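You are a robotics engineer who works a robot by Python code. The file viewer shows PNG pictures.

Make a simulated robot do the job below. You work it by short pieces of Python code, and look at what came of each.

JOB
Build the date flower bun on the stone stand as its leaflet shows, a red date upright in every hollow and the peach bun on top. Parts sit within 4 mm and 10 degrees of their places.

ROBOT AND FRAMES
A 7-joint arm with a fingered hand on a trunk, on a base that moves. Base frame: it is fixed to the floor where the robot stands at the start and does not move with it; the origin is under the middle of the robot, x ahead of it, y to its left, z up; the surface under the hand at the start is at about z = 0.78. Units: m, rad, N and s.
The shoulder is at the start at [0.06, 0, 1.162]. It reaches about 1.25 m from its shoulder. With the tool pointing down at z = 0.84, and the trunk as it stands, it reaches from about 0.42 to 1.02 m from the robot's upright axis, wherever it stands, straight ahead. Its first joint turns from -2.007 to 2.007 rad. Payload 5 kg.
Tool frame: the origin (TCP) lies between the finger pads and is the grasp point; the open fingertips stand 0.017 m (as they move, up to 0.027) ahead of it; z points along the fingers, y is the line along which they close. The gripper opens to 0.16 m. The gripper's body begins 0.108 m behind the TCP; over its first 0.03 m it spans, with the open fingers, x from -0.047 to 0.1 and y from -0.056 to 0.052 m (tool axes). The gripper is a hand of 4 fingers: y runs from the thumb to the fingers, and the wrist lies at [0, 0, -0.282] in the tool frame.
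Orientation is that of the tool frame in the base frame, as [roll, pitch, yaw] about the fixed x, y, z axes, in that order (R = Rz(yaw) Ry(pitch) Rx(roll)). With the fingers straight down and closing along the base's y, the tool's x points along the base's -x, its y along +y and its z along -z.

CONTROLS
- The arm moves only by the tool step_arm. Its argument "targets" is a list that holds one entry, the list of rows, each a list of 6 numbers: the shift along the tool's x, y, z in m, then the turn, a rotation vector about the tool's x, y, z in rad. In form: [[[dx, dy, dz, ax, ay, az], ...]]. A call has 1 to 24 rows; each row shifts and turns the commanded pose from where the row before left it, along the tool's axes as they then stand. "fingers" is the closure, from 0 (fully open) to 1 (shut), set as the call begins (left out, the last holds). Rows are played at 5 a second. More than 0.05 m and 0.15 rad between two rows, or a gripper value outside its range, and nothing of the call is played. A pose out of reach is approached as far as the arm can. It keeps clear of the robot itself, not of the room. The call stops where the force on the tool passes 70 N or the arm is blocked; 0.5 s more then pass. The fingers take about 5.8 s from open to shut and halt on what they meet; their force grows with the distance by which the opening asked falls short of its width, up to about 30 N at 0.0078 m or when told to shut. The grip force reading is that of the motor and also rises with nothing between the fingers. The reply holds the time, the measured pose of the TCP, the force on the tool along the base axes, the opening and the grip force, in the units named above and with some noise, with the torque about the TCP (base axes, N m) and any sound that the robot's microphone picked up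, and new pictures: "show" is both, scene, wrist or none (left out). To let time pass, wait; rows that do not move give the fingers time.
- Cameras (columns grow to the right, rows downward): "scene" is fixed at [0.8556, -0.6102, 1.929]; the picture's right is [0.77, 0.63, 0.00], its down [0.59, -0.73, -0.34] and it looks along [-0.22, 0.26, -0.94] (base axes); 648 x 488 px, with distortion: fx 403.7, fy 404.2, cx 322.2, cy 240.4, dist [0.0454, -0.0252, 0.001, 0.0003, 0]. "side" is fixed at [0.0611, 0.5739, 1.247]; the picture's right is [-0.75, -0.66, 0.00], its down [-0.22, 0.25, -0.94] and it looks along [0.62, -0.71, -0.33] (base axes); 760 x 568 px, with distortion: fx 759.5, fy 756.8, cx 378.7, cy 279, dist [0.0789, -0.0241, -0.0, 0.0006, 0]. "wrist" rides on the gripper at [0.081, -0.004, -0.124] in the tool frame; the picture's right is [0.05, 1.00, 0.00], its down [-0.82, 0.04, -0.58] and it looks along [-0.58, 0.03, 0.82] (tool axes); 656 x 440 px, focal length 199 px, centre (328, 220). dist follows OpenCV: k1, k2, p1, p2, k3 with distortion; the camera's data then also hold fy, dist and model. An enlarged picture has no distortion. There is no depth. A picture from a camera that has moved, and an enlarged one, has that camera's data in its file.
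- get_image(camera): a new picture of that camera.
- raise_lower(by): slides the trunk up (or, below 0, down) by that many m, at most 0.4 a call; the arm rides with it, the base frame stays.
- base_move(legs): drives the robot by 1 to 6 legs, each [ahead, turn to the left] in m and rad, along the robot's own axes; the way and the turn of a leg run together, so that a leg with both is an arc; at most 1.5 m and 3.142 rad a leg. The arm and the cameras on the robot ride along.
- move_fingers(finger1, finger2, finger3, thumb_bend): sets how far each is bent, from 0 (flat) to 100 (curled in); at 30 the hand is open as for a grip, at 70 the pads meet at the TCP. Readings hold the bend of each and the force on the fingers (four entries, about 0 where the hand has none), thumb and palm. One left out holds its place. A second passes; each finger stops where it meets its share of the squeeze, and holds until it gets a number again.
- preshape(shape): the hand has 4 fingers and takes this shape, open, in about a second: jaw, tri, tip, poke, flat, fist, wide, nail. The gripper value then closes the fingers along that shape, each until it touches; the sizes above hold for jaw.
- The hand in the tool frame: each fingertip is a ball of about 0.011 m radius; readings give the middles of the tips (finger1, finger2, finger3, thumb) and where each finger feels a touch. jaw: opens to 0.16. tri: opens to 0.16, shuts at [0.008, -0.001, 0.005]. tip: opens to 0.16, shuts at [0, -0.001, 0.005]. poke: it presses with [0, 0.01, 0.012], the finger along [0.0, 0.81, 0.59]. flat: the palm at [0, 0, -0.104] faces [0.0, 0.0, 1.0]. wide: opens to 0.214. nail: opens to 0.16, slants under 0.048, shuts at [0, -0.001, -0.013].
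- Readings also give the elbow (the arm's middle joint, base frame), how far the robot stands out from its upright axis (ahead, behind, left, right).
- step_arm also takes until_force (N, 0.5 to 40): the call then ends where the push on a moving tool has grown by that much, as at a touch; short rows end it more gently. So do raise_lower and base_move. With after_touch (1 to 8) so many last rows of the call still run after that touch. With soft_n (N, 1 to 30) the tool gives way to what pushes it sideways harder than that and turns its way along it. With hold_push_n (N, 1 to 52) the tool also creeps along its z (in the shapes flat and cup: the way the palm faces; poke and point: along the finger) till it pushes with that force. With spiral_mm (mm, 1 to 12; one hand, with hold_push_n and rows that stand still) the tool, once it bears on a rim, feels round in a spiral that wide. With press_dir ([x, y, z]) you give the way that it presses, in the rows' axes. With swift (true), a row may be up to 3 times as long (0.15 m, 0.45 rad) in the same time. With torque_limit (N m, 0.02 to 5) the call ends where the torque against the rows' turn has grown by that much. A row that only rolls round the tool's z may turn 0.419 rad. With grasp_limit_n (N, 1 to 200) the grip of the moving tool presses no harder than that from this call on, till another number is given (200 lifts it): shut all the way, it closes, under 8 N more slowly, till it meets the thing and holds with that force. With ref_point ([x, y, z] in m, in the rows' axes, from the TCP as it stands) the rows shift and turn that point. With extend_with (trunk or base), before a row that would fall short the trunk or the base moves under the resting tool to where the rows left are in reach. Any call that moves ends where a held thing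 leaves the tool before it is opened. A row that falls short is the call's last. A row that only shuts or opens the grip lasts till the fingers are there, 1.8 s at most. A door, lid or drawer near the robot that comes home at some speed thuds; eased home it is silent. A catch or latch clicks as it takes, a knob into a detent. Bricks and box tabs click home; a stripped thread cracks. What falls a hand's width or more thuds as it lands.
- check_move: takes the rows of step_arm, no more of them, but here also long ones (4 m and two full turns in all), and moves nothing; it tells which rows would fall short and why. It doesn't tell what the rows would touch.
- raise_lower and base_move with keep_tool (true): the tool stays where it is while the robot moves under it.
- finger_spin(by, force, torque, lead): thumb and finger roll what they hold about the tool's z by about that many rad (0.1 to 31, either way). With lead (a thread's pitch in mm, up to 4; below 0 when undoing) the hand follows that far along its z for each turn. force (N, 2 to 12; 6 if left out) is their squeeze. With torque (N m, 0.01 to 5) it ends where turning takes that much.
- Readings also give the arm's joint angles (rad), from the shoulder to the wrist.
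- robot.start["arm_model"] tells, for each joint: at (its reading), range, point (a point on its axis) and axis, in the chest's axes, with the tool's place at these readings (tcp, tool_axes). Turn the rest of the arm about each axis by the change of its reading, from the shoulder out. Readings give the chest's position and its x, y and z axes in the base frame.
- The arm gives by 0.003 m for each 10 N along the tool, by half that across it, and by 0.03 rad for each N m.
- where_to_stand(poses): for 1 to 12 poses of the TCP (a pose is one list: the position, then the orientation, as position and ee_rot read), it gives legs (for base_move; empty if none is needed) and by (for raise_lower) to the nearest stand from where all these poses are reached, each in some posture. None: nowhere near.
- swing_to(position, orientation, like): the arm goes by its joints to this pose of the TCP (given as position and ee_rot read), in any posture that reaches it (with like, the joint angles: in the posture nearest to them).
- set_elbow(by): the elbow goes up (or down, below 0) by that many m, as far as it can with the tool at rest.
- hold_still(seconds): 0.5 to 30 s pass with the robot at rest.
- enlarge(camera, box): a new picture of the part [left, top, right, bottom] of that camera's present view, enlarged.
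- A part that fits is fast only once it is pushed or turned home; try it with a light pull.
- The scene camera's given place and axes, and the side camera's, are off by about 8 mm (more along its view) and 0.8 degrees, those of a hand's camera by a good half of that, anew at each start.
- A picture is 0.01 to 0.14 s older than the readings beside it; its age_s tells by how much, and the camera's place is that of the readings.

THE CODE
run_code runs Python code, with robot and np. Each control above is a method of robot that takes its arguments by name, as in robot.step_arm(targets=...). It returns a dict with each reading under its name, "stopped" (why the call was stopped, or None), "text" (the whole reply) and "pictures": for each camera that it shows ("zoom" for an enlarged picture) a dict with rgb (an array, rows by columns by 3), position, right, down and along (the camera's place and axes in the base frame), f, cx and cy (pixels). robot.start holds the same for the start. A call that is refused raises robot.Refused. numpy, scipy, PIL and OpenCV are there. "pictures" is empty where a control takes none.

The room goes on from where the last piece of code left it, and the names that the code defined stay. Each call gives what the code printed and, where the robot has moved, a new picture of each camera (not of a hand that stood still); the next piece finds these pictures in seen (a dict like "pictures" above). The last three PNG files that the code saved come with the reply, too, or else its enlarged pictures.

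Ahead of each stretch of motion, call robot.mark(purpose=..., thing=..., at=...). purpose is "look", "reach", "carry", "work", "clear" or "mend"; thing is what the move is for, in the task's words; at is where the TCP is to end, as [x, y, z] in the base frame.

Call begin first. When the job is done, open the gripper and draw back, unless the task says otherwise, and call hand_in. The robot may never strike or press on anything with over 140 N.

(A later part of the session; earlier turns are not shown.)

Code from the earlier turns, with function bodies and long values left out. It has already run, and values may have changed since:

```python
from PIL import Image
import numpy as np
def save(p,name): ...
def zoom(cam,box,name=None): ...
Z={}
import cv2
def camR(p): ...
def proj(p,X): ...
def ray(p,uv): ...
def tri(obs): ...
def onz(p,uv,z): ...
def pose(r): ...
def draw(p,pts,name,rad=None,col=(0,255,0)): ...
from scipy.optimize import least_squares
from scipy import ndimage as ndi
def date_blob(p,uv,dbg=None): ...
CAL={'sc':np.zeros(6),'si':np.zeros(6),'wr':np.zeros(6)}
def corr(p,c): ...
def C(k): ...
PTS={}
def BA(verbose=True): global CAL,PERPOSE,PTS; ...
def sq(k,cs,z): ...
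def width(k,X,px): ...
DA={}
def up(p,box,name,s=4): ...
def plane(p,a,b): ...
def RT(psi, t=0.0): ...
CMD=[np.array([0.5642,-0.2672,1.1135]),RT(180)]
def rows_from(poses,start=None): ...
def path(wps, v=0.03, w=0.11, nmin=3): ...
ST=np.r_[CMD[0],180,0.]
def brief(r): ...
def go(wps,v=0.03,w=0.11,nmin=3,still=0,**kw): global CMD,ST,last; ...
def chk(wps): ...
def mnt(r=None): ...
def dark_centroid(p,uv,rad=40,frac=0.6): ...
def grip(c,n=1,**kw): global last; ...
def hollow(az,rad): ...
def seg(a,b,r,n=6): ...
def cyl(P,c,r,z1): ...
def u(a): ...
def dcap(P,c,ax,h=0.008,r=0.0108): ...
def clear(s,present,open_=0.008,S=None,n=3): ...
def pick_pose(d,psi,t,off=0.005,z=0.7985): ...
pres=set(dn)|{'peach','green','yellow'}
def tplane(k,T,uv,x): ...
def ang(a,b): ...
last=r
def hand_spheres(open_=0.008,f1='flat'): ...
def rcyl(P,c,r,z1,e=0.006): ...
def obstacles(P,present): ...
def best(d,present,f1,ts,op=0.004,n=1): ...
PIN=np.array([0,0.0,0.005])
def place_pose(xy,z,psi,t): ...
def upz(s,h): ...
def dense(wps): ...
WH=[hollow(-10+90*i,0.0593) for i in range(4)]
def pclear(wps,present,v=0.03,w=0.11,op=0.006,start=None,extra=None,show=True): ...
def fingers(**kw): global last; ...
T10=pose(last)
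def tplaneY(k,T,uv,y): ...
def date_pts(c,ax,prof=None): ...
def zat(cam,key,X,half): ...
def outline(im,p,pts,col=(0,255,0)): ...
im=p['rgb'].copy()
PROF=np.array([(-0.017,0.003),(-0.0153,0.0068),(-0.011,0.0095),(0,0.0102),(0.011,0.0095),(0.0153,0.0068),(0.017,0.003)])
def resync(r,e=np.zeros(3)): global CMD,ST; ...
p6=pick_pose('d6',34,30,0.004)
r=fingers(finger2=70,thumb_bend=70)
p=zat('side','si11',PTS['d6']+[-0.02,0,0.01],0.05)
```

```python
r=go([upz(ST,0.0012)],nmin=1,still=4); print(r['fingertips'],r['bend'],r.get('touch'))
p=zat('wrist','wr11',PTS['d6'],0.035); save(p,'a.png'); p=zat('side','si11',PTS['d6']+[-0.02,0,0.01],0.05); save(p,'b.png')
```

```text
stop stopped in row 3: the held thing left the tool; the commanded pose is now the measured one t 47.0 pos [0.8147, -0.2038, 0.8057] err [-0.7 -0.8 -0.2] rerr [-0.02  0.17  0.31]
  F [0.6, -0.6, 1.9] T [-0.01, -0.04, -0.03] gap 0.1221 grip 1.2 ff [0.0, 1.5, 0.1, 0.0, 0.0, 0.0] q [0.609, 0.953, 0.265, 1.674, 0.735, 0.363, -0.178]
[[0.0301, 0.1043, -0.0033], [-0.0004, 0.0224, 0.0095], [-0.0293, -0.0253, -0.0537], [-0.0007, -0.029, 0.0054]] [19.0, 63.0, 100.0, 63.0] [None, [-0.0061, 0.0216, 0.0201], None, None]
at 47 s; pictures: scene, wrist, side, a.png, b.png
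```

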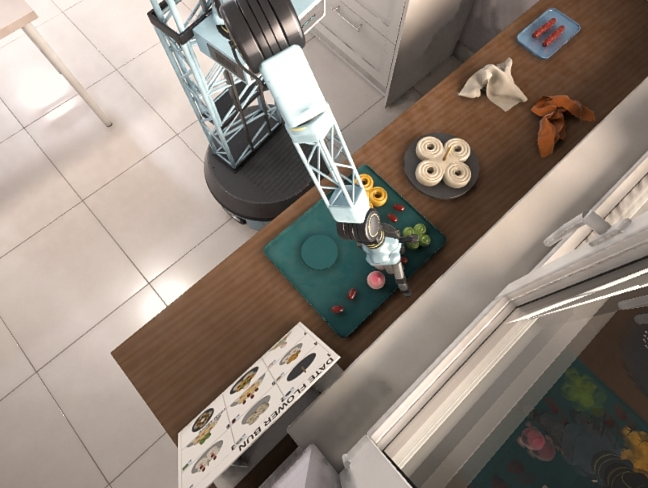

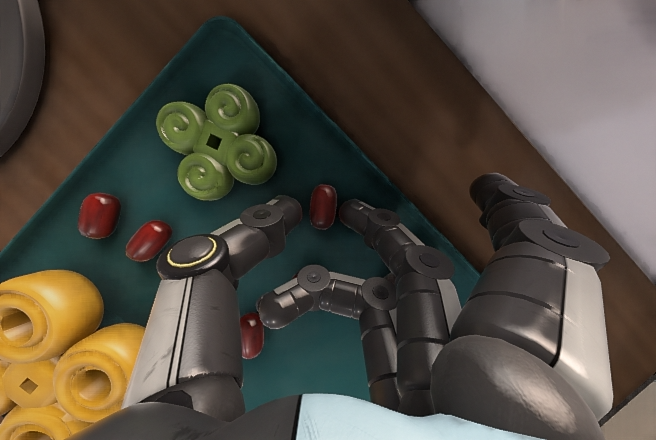

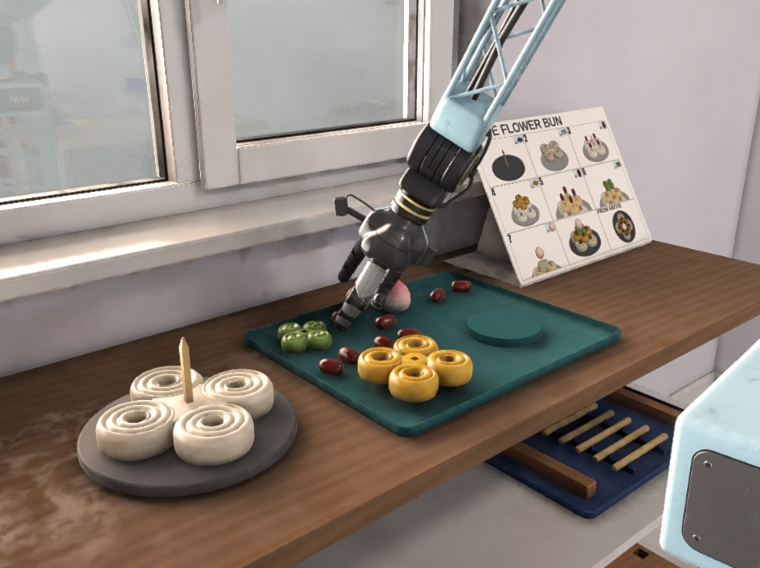

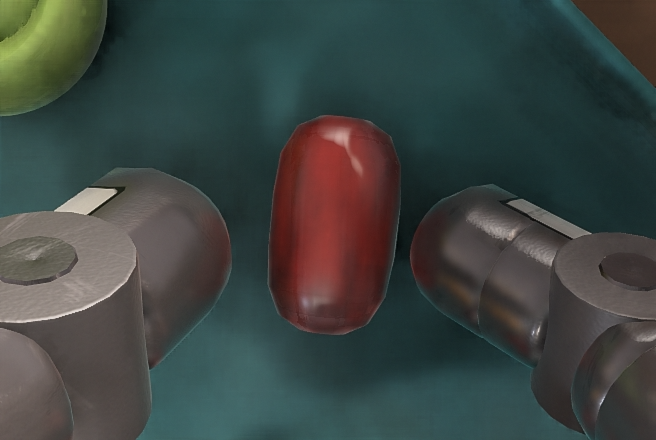

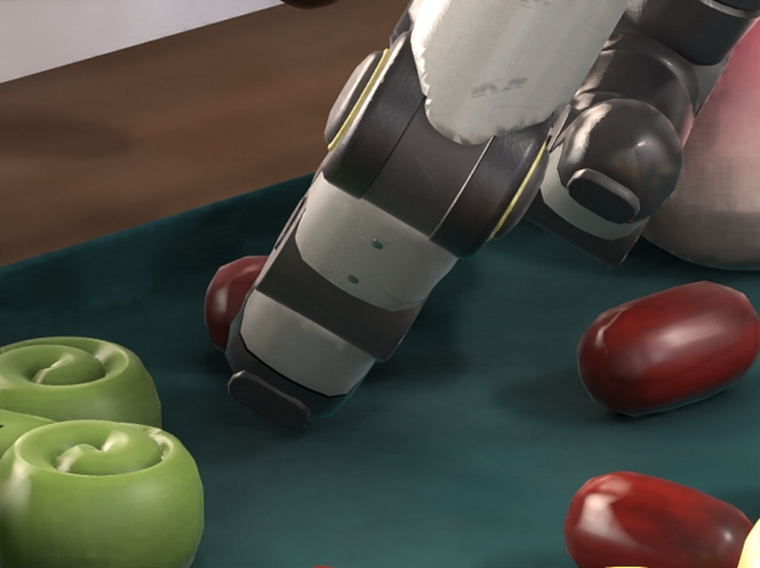

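```python
def resync_full(r):
    global ST,CMD
    P,R=pose(r); ST[:3]=P; CMD=[P,R]
resync_full(last)
r=fingers(finger2=70,thumb_bend=70); print(r.get('touch'))
p=zat('wrist','wr11',PTS['d6'],0.035); save(p,'a.png'); p=zat('side','si11',PTS['d6']+[-0.02,0,0.01],0.05); save(p,'b.png')
```

```text
stop None t 48.3 pos [0.8147, -0.2037, 0.8057] err [0.  0.1 0. ] rerr [0.08 0.06 0.06]
  F [0.3, 1.4, 1.2] T [0.01, 0.02, 0.01] gap 0.117 grip 3.3 ff [0.1, 2.2, 0.0, 0.0, 3.0, 0.0] q [0.607, 0.953, 0.264, 1.672, 0.735, 0.367, -0.176]
  tips [[0.0302, 0.111, -0.0067], [0.0001, 0.0212, 0.0072], [-0.0293, -0.0253, -0.0537], [-0.0006, -0.017, 0.0052]] [14.0, 64.0, 100.0, 68.0]
[None, [-0.0007, 0.0122, 0.0102], None, [-0.002, -0.0072, 0.0089]]
at 48 s; pictures: scene, wrist, side, a.png, b.png
```

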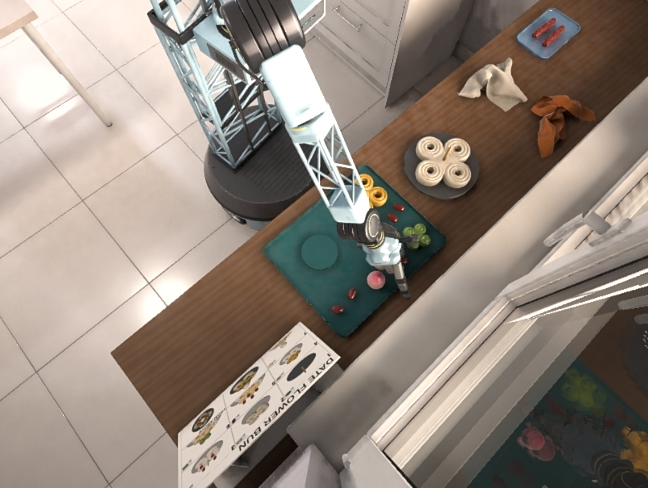

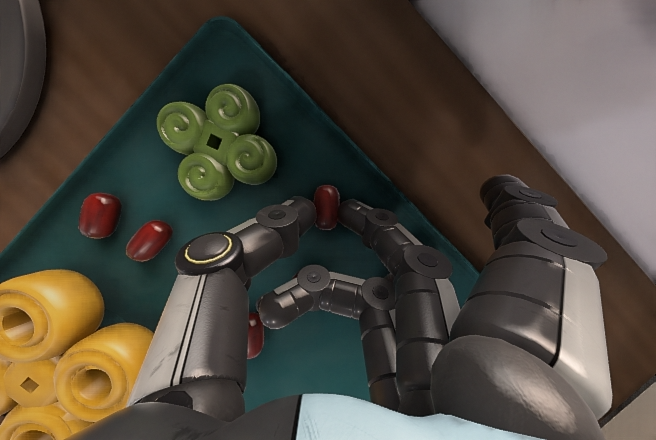

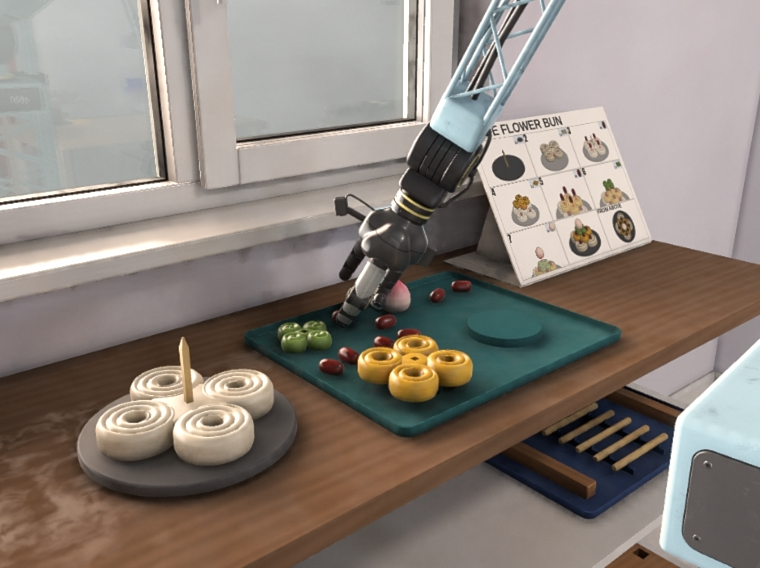

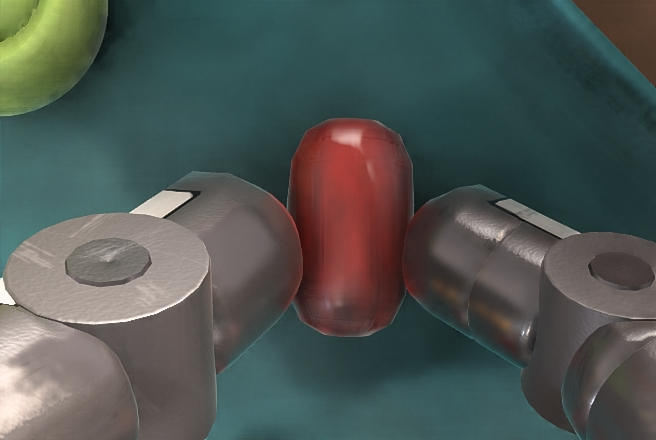

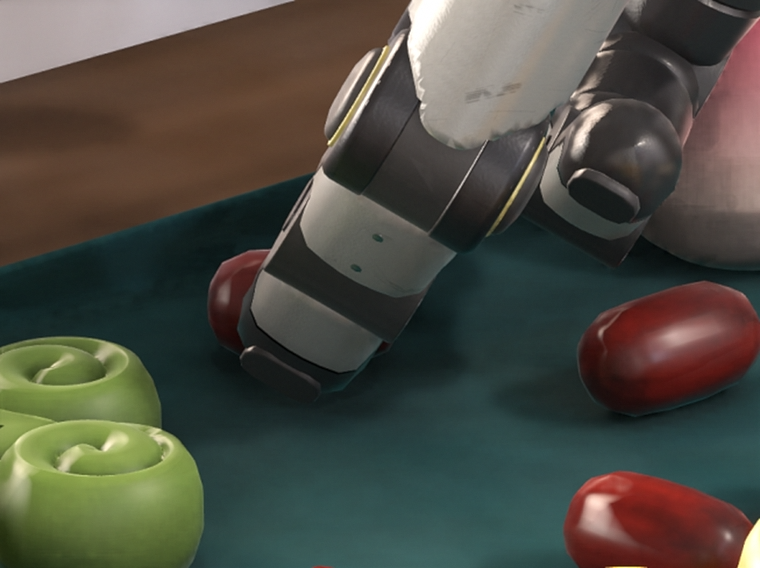

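```python
robot.mark(purpose='carry',thing='red date',at=[float(WH[1][0]),float(WH[1][1])+0.01,0.852])
s=ST.copy()
r=go([upz(s,0.012),s+[-0.012,0,0.045,0,0]],v=0.008); print(r['fingertips'],r['bend'],r.get('touch'))
P,R=pose(r); p=zat('wrist','wr12',P+R@[0,0,0.012],0.035); save(p,'a.png'); p=zat('side','si12',P,0.05); save(p,'b.png')
```

```text
stop None t 50.4 pos [0.8028, -0.2033, 0.8512] err [0.1 0.5 0.5] rerr [ 0.01  0.04 -0.35]
  F [0.4, -0.8, -1.0] T [0.01, 0.01, -0.01] gap 0.1191 grip 3.4 ff [0.0, 3.0, 0.1, 0.0, 3.0, 0.1] q [0.609, 0.864, 0.253, 1.728, 0.731, 0.394, -0.143]
[[0.0298, 0.1142, -0.0086], [-0.0001, 0.0224, 0.0093], [-0.0293, -0.0253, -0.0537], [0.0001, -0.0162, 0.0045]] [11.0, 64.0, 100.0, 70.0] [None, [-0.0006, 0.0127, 0.0113], None, [-0.0024, -0.0055, 0.01]]
at 50 s; pictures: scene, wrist, side, a.png, b.png
```

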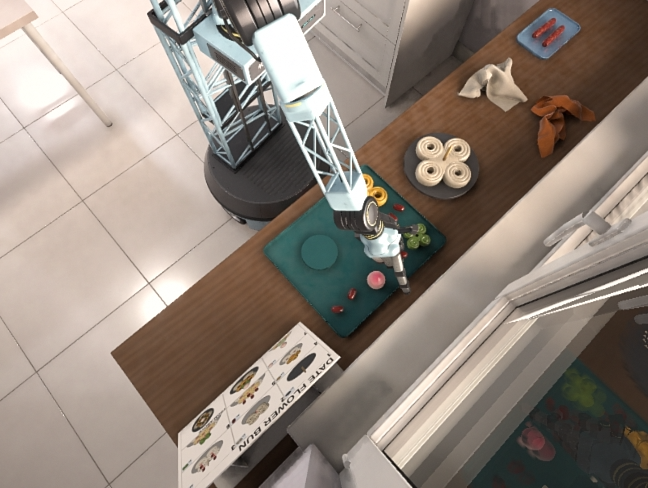

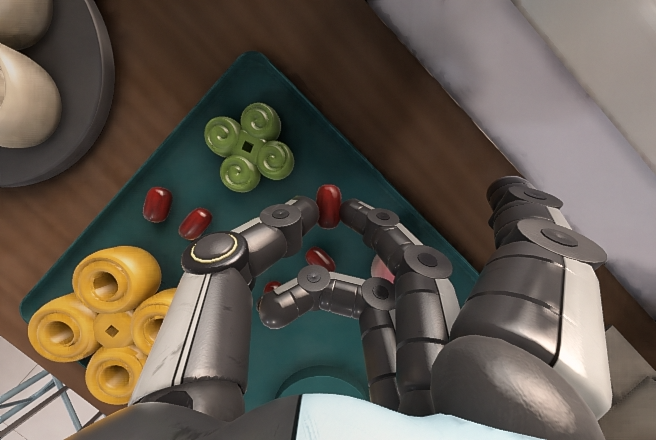

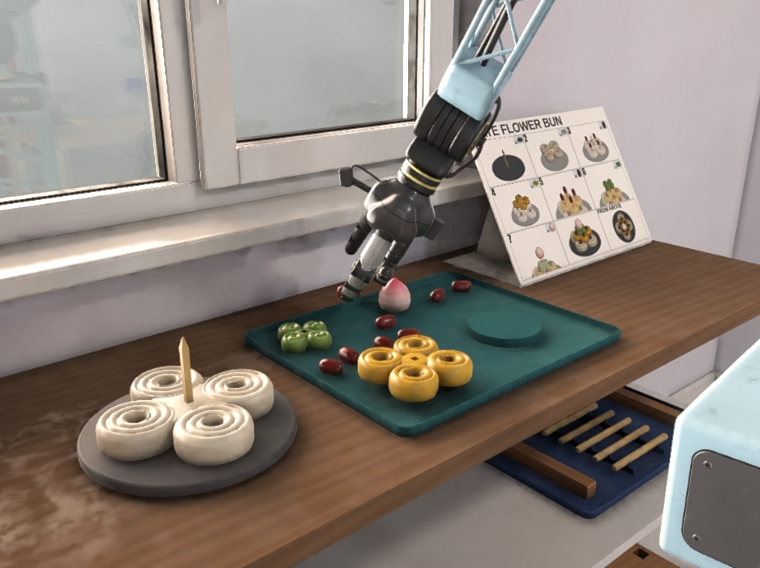

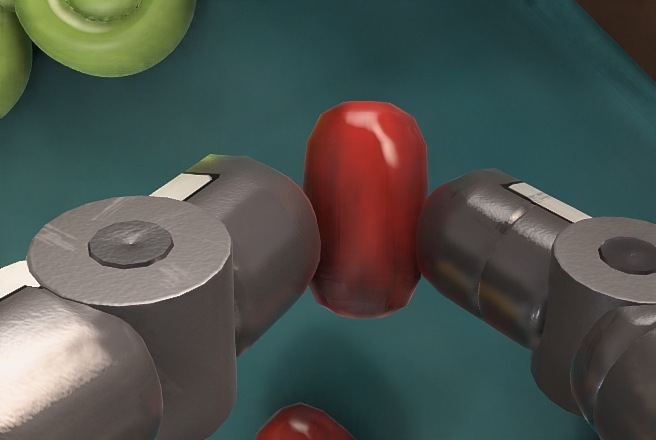

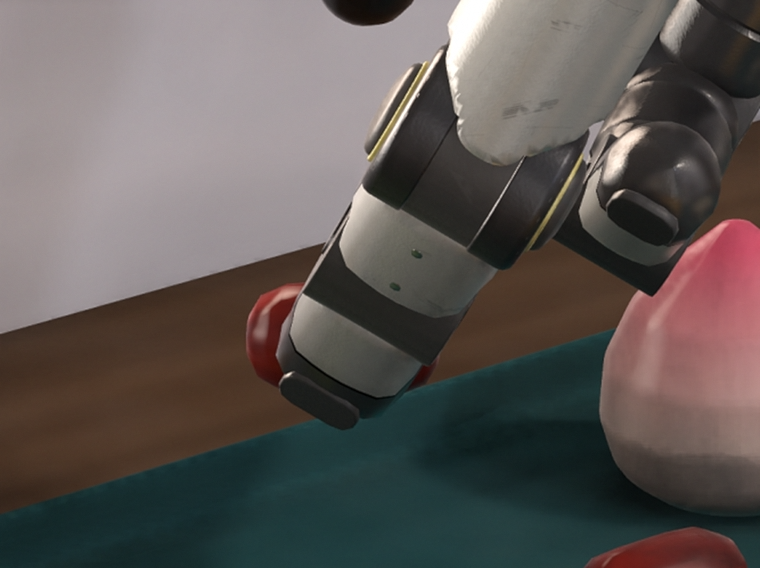

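```python
def redmask(p):
    im=cv2.GaussianBlur(p['rgb'].astype(np.float32),(0,0),1.0)+3; r,g,b=im[...,0],im[...,1],im[...,2]
    return ((r>1.35*g)&(g<1.25*b))|((r>2.0*g)&(g<2.2*b))
def contour_near(p,c,ax,grow=0.004):
    m=redmask(p); reg=np.zeros(m.shape,np.uint8); pr=PROF+np.c_[np.sign(PROF[:,0])*grow,np.full(len(PROF),grow)]
    cv2.fillConvexPoly(reg,cv2.convexHull(np.round(proj(p,date_pts(c,ax,pr))).astype(np.int32)),1)
    m=ndi.binary_opening(ndi.binary_fill_holes(m&(reg>0)),iterations=3)
    cs,_=cv2.findContours(m.astype(np.uint8),cv2.RETR_EXTERNAL,cv2.CHAIN_APPROX_NONE)
    cs=[k[:,0,:] for k in cs if cv2.contourArea(k)>150]
    return np.concatenate(cs)[::4].astype(float) if cs else np.zeros((0,2))
DIRS=np.c_[np.cos(np.linspace(0,2*np.pi,120,endpoint=False)),np.sin(np.linspace(0,2*np.pi,120,endpoint=False))]
def sdist(p,pts,c,ax):
    h=(proj(p,date_pts(c,ax))@DIRS.T).max(0); sc=((c-p['position'])@np.array(p['along']))/p['f']
    return ((pts@DIRS.T-h).max(1)+0.5)*sc
def fit_date(views,c0,ax0,sp=0.003,sa=0.15,name=None,grow=0.004):
    cs=[contour_near(p,c0,ax0,grow) for p in views]
    e1=np.cross(ax0,[0.3,0.5,0.81]); e1/=np.linalg.norm(e1); e2=np.cross(ax0,e1)
    def un(x): a=ax0+x[3]*e1+x[4]*e2; return c0+x[:3],a/np.linalg.norm(a)
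    x=np.zeros(5)
    for k in (0.002,0.001,0.0004):
        def f(x):
            c,a=un(x); res=[x[:3]/sp,x[3:]/sa]
            for p,pts in zip(views,cs):
                if len(pts):
                    d=sdist(p,pts,c,a); kk=np.where(d<0,k,3*k); res.append(d/np.sqrt(1+(d/kk)**2)/0.0008)
            return np.concatenate(res)
        x=least_squares(f,x,x_scale=[1e-3]*3+[.05]*2,diff_step=None).x
    c,a=un(x)
    if name:
        ims=[]
        for p,pts in zip(views,cs):
            im=p['rgb'].copy(); outline(im,p,date_pts(c,a))
            for q in pts: cv2.circle(im,(int(q[0]),int(q[1])),1,(0,200,255),-1)
            ims.append(cv2.resize(im,(int(im.shape[1]*400/im.shape[0]),400),interpolation=cv2.INTER_AREA))
        Image.fromarray(np.hstack(ims)).save(name)
    return c,a
P,R=pose(last)
c,a=fit_date([C('wr12'),C('si12')],P+R@[0.001,0.0035,0.015],R@[0.866,0,0.5],name='a.png')
cT,aT=R.T@(c-P),R.T@a; print(cT,aT,np.degrees(np.arctan2(aT[2],aT[0])))
def place_pose(xy,z,psi,t,cT): return np.r_[np.r_[xy,z]-RT(psi,t)@cT,psi,t]
def held(cT,aT): return np.array([np.r_[cT+s*aT,0.0103] for s in (-0.007,0,0.007)])
pres.discard('d6')
h=place_pose(WH[1],0.860,95,-60,cT)
w=[(0.775,-0.12,0.91,45,12),(0.765,0.10,0.955,72,-28),(h[0]+0.004,h[1]-0.004,0.915,90,-53),h]
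pclear(w,pres,extra=held(cT,aT),op=0); print(h)
```

```text
[0.0014 0.0056 0.0143] [ 0.8737 -0.0324  0.4854] 29.056357093849666
clear [('W', (12, 1.0)), ('skewer', (23, 0.76)), ('sill', (27, 0.03)), ('d5', (44, 0.03)), ('green', (44, 0.03)), ('stand', (46, 1.0))] rows 20
[  0.7344   0.213    0.8684  95.     -60.    ]
at 50 s; pictures: a.png
```

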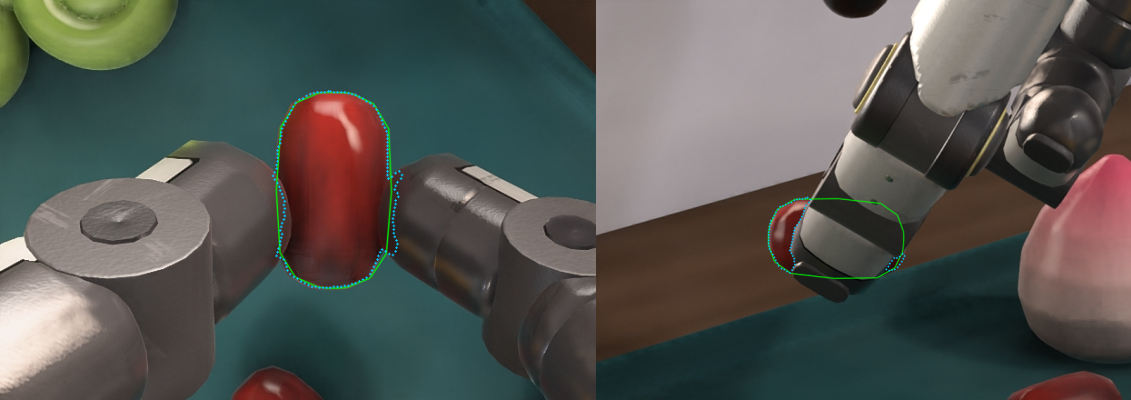

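```python
def fit_date(views,c0,ax0,sp=0.003,sa=0.15,name=None,grow=0.004):
    cs=[contour_near(p,c0,ax0,grow) for p in views]
    e1=np.cross(ax0,[0.3,0.5,0.81]); e1/=np.linalg.norm(e1); e2=np.cross(ax0,e1)
    def un(x): a=ax0+x[3]*e1+x[4]*e2; return c0+x[:3],a/np.linalg.norm(a)
    def off(x,i): p=views[i]; return x[5+2*i]*np.array(p['right'])+x[6+2*i]*np.array(p['down'])
    x=np.zeros(5+2*len(views))
    for k in (0.002,0.001,0.0005,0.0003):
        def f(x):
            c,a=un(x); res=[x[:3]/sp,x[3:5]/sa,x[5:]/0.0007]
            for i,(p,pts) in enumerate(zip(views,cs)):
                if len(pts):
                    d=sdist(p,pts,c+off(x,i),a); res.append(d/np.sqrt(1+(d/k)**2)/0.0006)
            return np.concatenate(res)
        x=least_squares(f,x,x_scale=[1e-3]*3+[.05]*2+[1e-3]*(2*len(views))).x
    c,a=un(x)
    if name:
        ims=[]
        for i,(p,pts) in enumerate(zip(views,cs)):
            im=p['rgb'].copy(); outline(im,p,date_pts(c+off(x,i),a))
            for q in pts: cv2.circle(im,(int(q[0]),int(q[1])),1,(0,200,255),-1)
            ims.append(cv2.resize(im,(int(im.shape[1]*360/im.shape[0]),360),interpolation=cv2.INTER_AREA))
        Image.fromarray(np.hstack(ims)).save(name); print('view offsets',np.round(x[5:]*1000,1))
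    return c,a
NZ=[20]
def look_date(c0,a0,cams=('wrist','scene','side'),name='a.png',half=0.04,**kw):
    NZ[0]+=1; V=[zat(cam,cam[:2]+str(NZ[0]),c0,half) for cam in cams]
    return fit_date(V,c0,a0,name=name,**kw)
def look_held(**kw):
    global cT,aT
    P,R=pose(last); c,a=look_date(P+R@cT,R@aT,**kw); cT,aT=R.T@(c-P),R.T@a
    print('date',c,a,'in tool',cT,aT,'lower end',c+0.014*a); return c,a
r=go(w); mnt(); print(r['fingertips'],r['bend'],r.get('touch'))
c,a=look_held(); print(WH[1])
```

```text
stop None t 55.0 pos [0.7329, 0.2133, 0.8687] err [-1.5  0.3  0.3] rerr [ 0.19 -0.12 -0.06]
  F [-0.6, 0.3, -0.4] T [0.02, 0.02, -0.02] gap 0.1191 grip 3.4 ff [0.0, 3.0, 0.0, 0.0, 3.0, 0.0] q [-0.878, 1.182, -0.454, 1.326, -0.482, 1.29, 0.768]
[[0.0298, 0.1142, -0.0086], [-0.0001, 0.0224, 0.0093], [-0.0293, -0.0253, -0.0537], [0.0001, -0.0162, 0.0045]] [11.0, 64.0, 100.0, 70.0] [None, [-0.0012, 0.0123, 0.0103], None, [-0.0025, -0.006, 0.0102]]
view offsets [ 0.1 -0.3 -0.2 -0.2 -0.1 -0.4]
date [0.7383 0.2006 0.8612] [ 0.002   0.0095 -1.    ] in tool [-0.0001  0.0042  0.0151] [0.8691 0.0005 0.4947] lower end [0.7383 0.2008 0.8472]
[0.741  0.2018]
at 55 s; pictures: scene, wrist, side, a.png
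```

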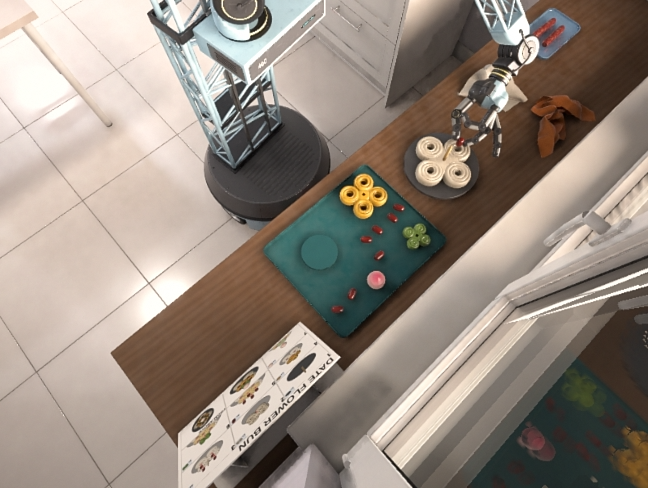

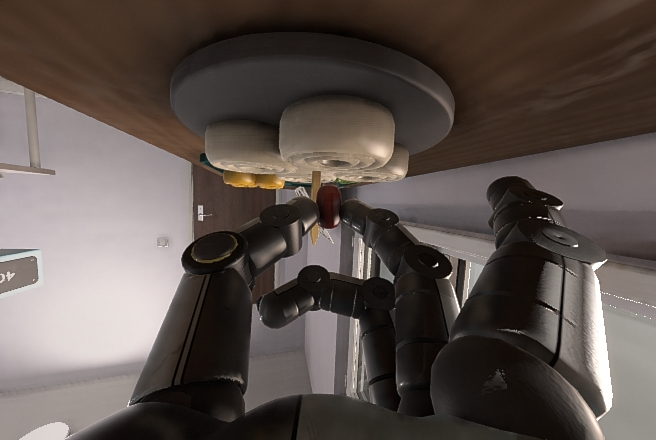

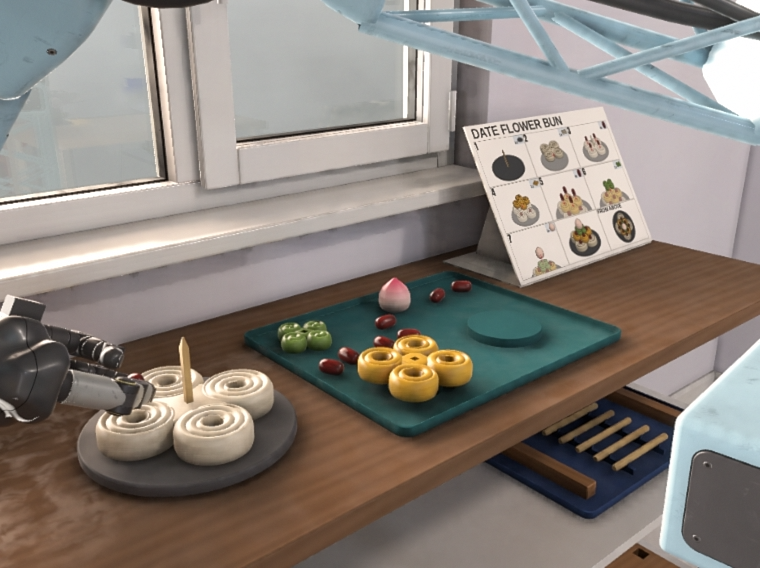

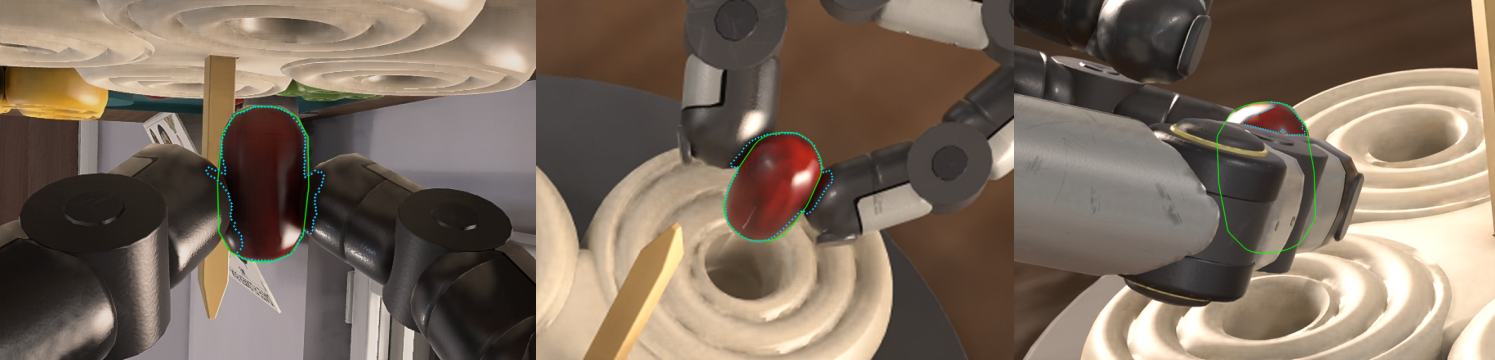

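```python
def ring(xy,z,r): th=np.linspace(0,2*np.pi,48); return np.c_[xy[0]+r*np.cos(th),xy[1]+r*np.sin(th),np.full(48,z)]
def show_hollow(xy,ztop,rp,cams=('wrist','scene','side'),half=0.05):
    NZ[0]+=1
    for cam,nm in zip(cams,'abc'):
        p=zat(cam,cam[:2]+str(NZ[0]),np.r_[xy,ztop+0.012],half); im=p['rgb'].copy()
        outline(im,p,ring(xy,ztop-0.002,0.0113)); outline(im,p,np.r_[ring(xy,ztop-0.008,rp),ring(xy,ztop-0.024,rp)],(0,160,255))
        outline(im,p,ring(PTS['tip'],PTS['tip'][2],0.001),(255,0,0))
        Image.fromarray(im).save(nm+'.png')
show_hollow(WH[1],0.831,0.0413)
```

```text
at 55 s; pictures: a.png, b.png, c.png
```

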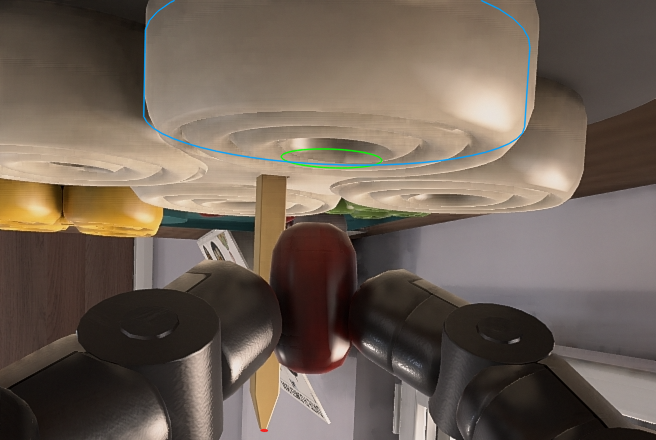

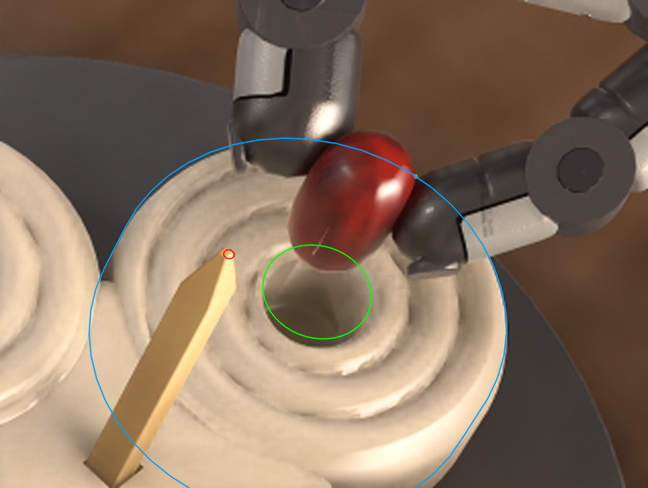

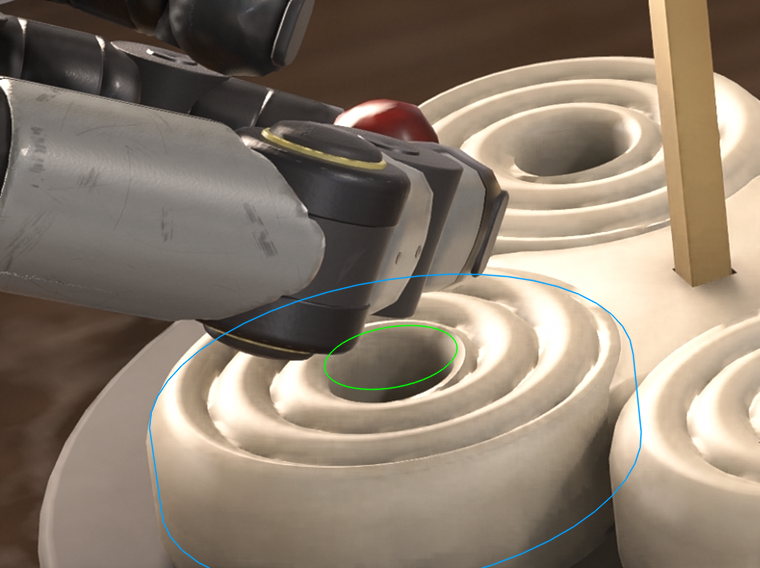

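```python
s=ST+[0.0036,0.0012,0,0,0]
r=go([upz(s,-0.008),upz(s,-0.021)],v=0.004,until_force=3); mnt(); print(r['fingertips'],r['bend'],r.get('touch'))
def resync_z(r,ez=0.0003):
    global ST,CMD
    if 'measured one' in r['stopped']: resync_full(r)
    else: ST[2]=r['position'][2]-ez; CMD[0]=ST[:3].copy()
if r['stopped']: resync_z(r)
c,a=look_held()
```

```text
stop None t 56.7 pos [0.7386, 0.2136, 0.8486] err [ 0.6 -0.6  1.2] rerr [ 0.13 -0.01 -0.15]
  F [0.1, -0.3, 0.1] T [0.03, 0.01, -0.07] gap 0.1191 grip 2.9 ff [0.0, 3.0, 0.1, 0.1, 2.9, 0.0] q [-0.866, 1.22, -0.449, 1.292, -0.476, 1.288, 0.771]
[[0.0298, 0.1142, -0.0086], [-0.0001, 0.0224, 0.0093], [-0.0293, -0.0253, -0.0537], [0.0001, -0.0162, 0.0045]] [11.0, 64.0, 100.0, 70.0] [None, [-0.0011, 0.0134, 0.0112], None, [-0.0024, -0.0059, 0.0097]]
view offsets [ 0.6  0.4 -0.5 -0.2 -0.   0.3]
date [0.7442 0.2018 0.8409] [-0.0226  0.0095 -0.9997] in tool [0.0006 0.0046 0.0145] [ 0.8704 -0.022   0.4919] lower end [0.7439 0.2019 0.8269]
at 57 s; pictures: scene, wrist, side, a.png
```

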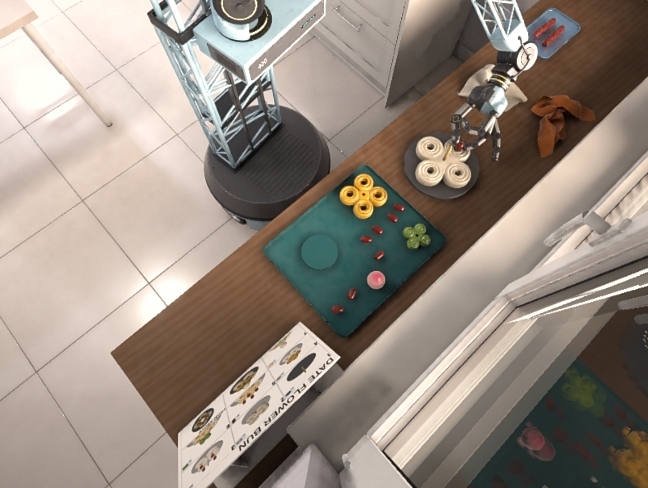

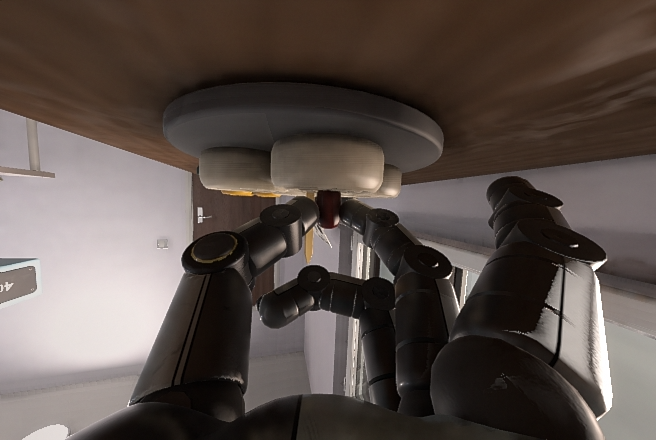

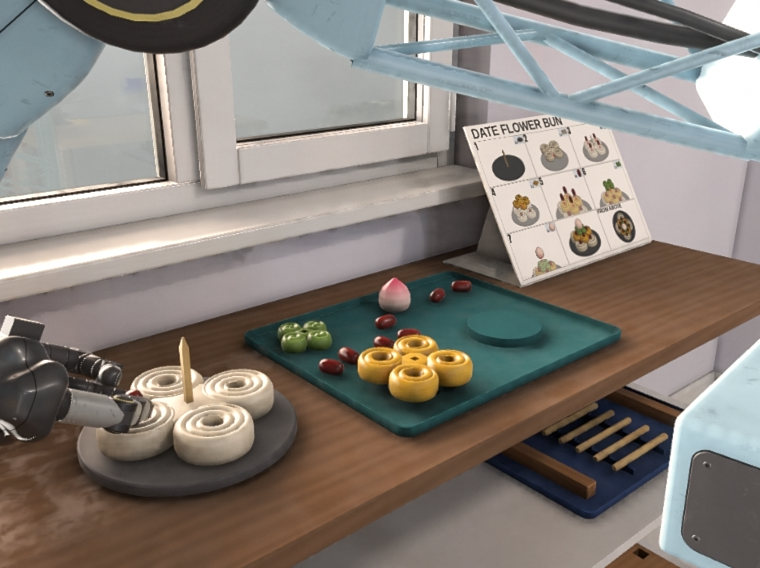

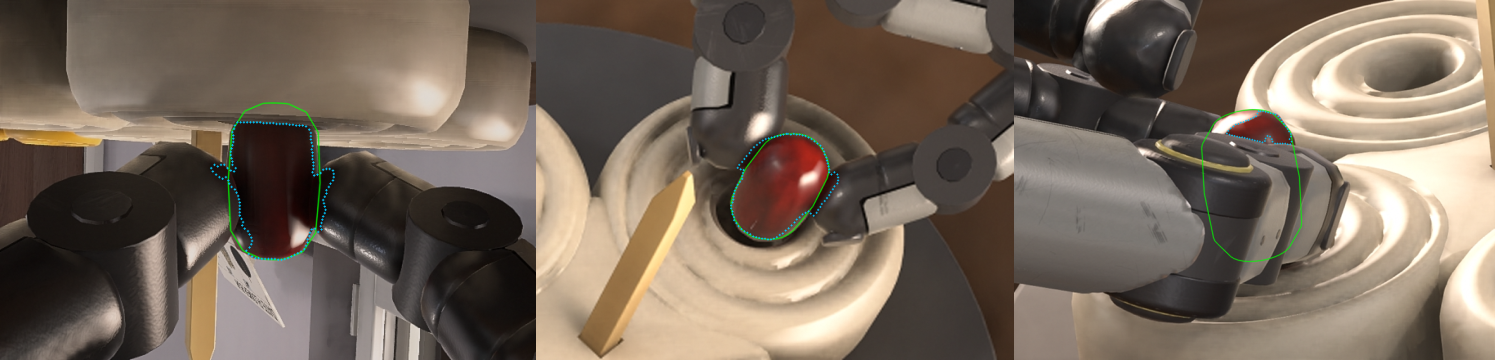

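```python
s=ST+[-0.0017,-0.0004,0,0,0]
r=go([upz(s,-0.001),upz(s,-0.0045)],v=0.0015,until_force=2.5); print(r['fingertips'],r['bend'],r.get('touch'))
if r['stopped']: resync_z(r)
c,a=look_held()
```

```text
stop stopped in row 6: the force on the tool changed by as much as was asked; the commanded pose now lies on the row's line, as far along as the tool got t 58.3 pos [0.737, 0.2146, 0.8449] err [0.7 0.8 2. ] rerr [ 0.24  0.   -0.15]
  F [0.1, -0.2, -0.2] T [-0.03, 0.03, 0.02] gap 0.1195 grip 4.7 ff [0.0, 5.2, 0.0, 0.0, 4.2, 0.0] q [-0.869, 1.223, -0.447, 1.295, -0.475, 1.283, 0.778]
[[0.0304, 0.1175, -0.0087], [0.0001, 0.0222, 0.0103], [-0.0293, -0.0253, -0.0537], [0.0008, -0.0127, 0.0032]] [9.0, 63.0, 100.0, 70.0] [None, [0.0003, 0.0161, 0.0111], None, [-0.0027, -0.0041, 0.0084]]
view offsets [ 0.4  0.  -0.2 -0.3  0.2  0.1]
date [0.7428 0.2025 0.837 ] [-0.0637  0.0103 -0.9979] in tool [0.0006 0.0047 0.0148] [ 0.87   -0.0628  0.489 ] lower end [0.7419 0.2027 0.823 ]
at 58 s; pictures: scene, wrist, side, a.png
```

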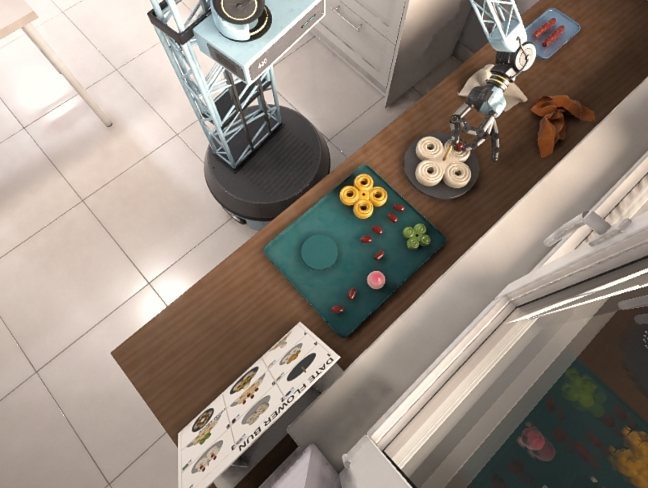

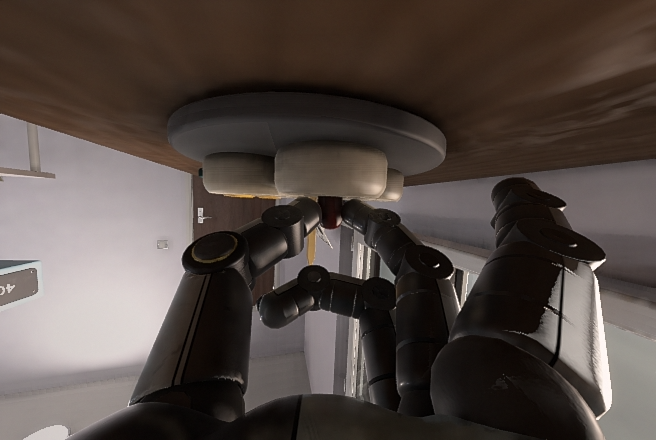

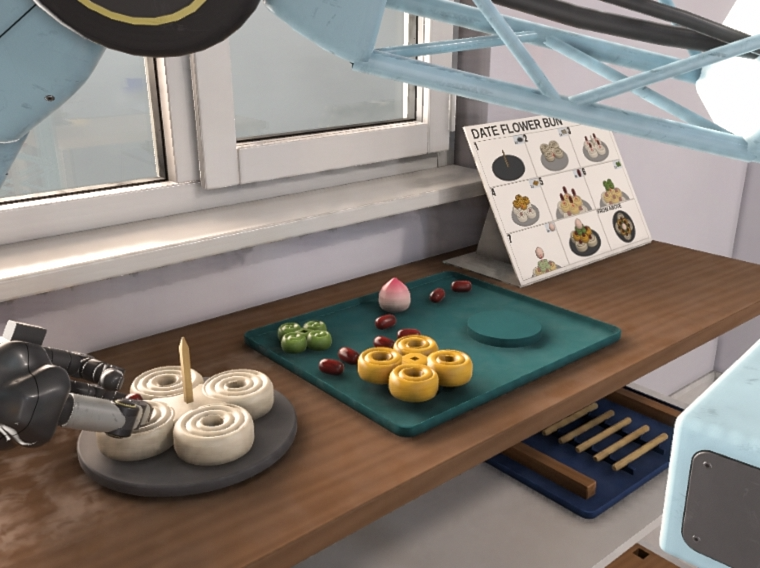

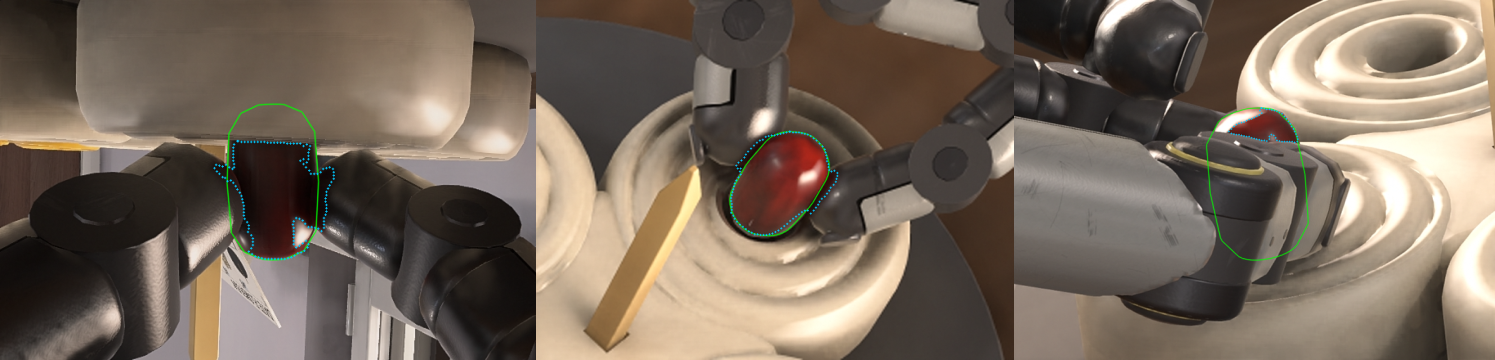

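```python
robot.mark(purpose='clear',thing='red date',at=[float(ST[0]),float(ST[1])+0.02,0.90])
r=fingers(finger2=60,thumb_bend=61); print(r.get('touch'),r['text'][-200:])
c,a=look_date(np.r_[WH[1],0.831],np.array([0,0,-1.]),grow=0.008,sp=0.005); print(c,a)
```

```text
stop None t 59.6 pos [0.737, 0.2146, 0.8451] err [0.7 0.8 0.5] rerr [ 0.25 -0.05 -0.05]
  F [0.5, -0.3, 0.5] T [-0.01, 0.0, 0.0] gap 0.1366 grip 0.1 ff [0.0, 0.0, 0.1, 0.0, 0.0, 0.1] q [-0.869, 1.223, -0.447, 1.297, -0.475, 1.283, 0.778]
  tips [[0.0301, 0.1248, -0.0133], [0.0003, 0.0299, 0.008], [-0.0293, -0.0253, -0.0537], [-0.0003, -0.024, 0.0044]] [1.0, 60.0, 100.0, 64.0]
None bot x, y, heading: [-0.001, -0.002, 0.002]
stands out: [0.873, 0.31, 0.518, 0.35]
chest position: [0.0002, 0.0003, 1.1612]
chest axes: [[1.0, 0.0, -0.0001], [0.0, 1.0, -0.0003], [0.0001, 0.0003, 1.0]]
view offsets [ 0.1 -0.1 -0.  -0.1  0.   0. ]
[0.7406 0.2035 0.8257] [-0.1003  0.1756 -0.9793]
at 60 s; pictures: scene, wrist, side, a.png
```

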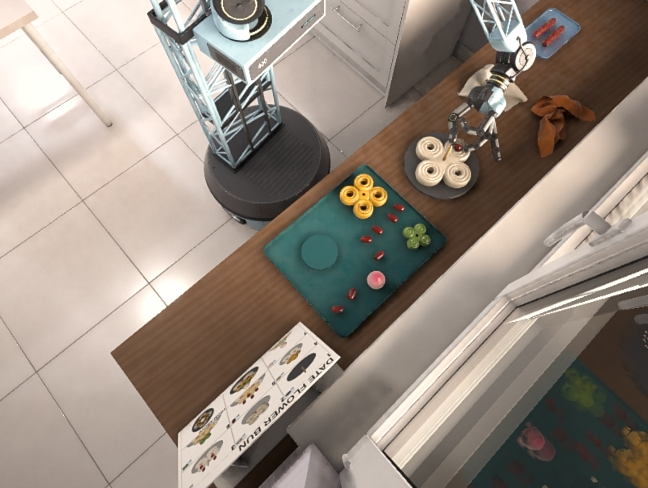

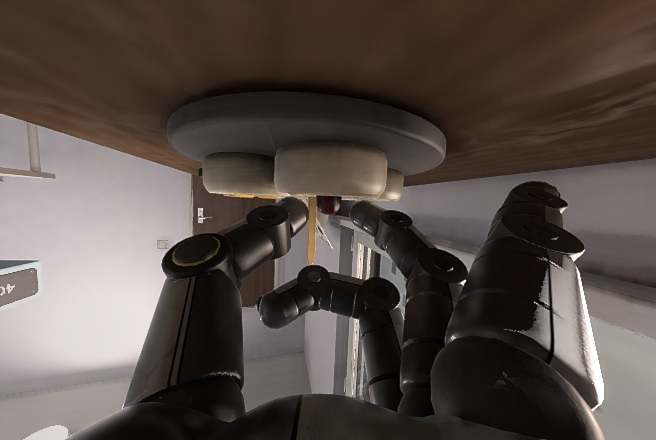

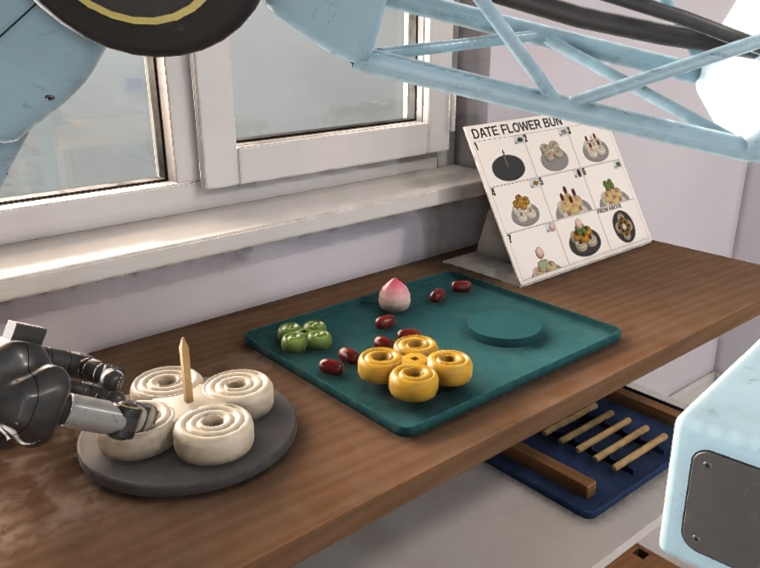

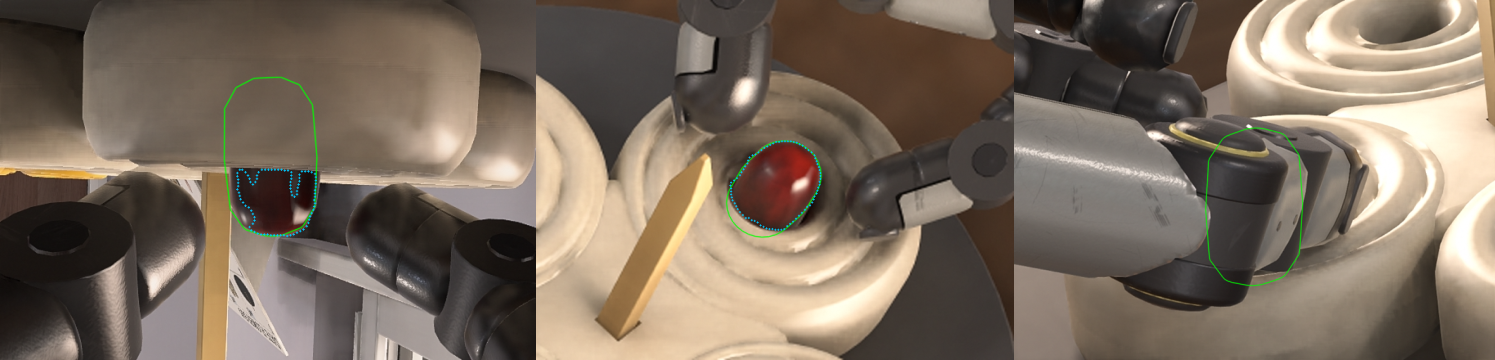

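```python
pres.add('W1')
def pick_pose(d,psi,t,off=0.0045,z=None):
    a=u(psi)*np.sign(t); c=PTS[d]-off*a; s=np.r_[c-RT(psi,t)@PIN,psi,t]; tt=np.radians(abs(t))
    s[2]=0.7841+0.0084*np.sin(tt)+0.0203*np.cos(tt); return s
p8=pick_pose('d8',43,35)
print(clear(p8,pres-{'d8'},S=hand_spheres(0.008),n=4))
w=[ST+[0,0.006,0.04,0,2],(0.755,0.10,0.96,82,-32),(0.755,-0.33,0.91,50,24),upz(p8,0.035)]
if pclear(w[1:],pres,v=0.042,w=0.125,start=np.array(w[0]))>5:
    robot.mark(purpose='reach',thing='red date',at=[float(v) for v in p8[:3]])
    r=go(w,v=0.042,w=0.125); mnt(); print(r['fingertips'],r['bend'])
    c,a=look_date(PTS['d8'],u(DA['d8']),name='a.png'); print(c-PTS['d8'],np.degrees(np.arctan2(a[1],a[0])))
    save(zat('side','si_x',np.r_[WH[1],0.835],0.03),'b.png'); save(zat('scene','sc_x',np.r_[WH[1],0.835],0.04),'c.png')
```

```text
[('leaf', 5), ('rim', 8), ('d7', 24), ('riser', 51)]
clear [('leaf', (16, 1.0)), ('skewer', (19, 0.14)), ('d8', (26, 1.0)), ('W1', (27, 0.03)), ('sill', (27, 0.92)), ('rim', (36, 1.0))] rows 19
Traceback (most recent call last):
  File "code55", line 11, in <module>
    r=go(w,v=0.042,w=0.125); mnt(); print(r['fingertips'],r['bend'])
  File "code17", line 39, in go
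    r=robot.step_arm(targets=[rows],**kw); last=r
Refused: row 5 steps farther than a row can; nothing moved
at 60 s; pictures: scene, wrist, side
```

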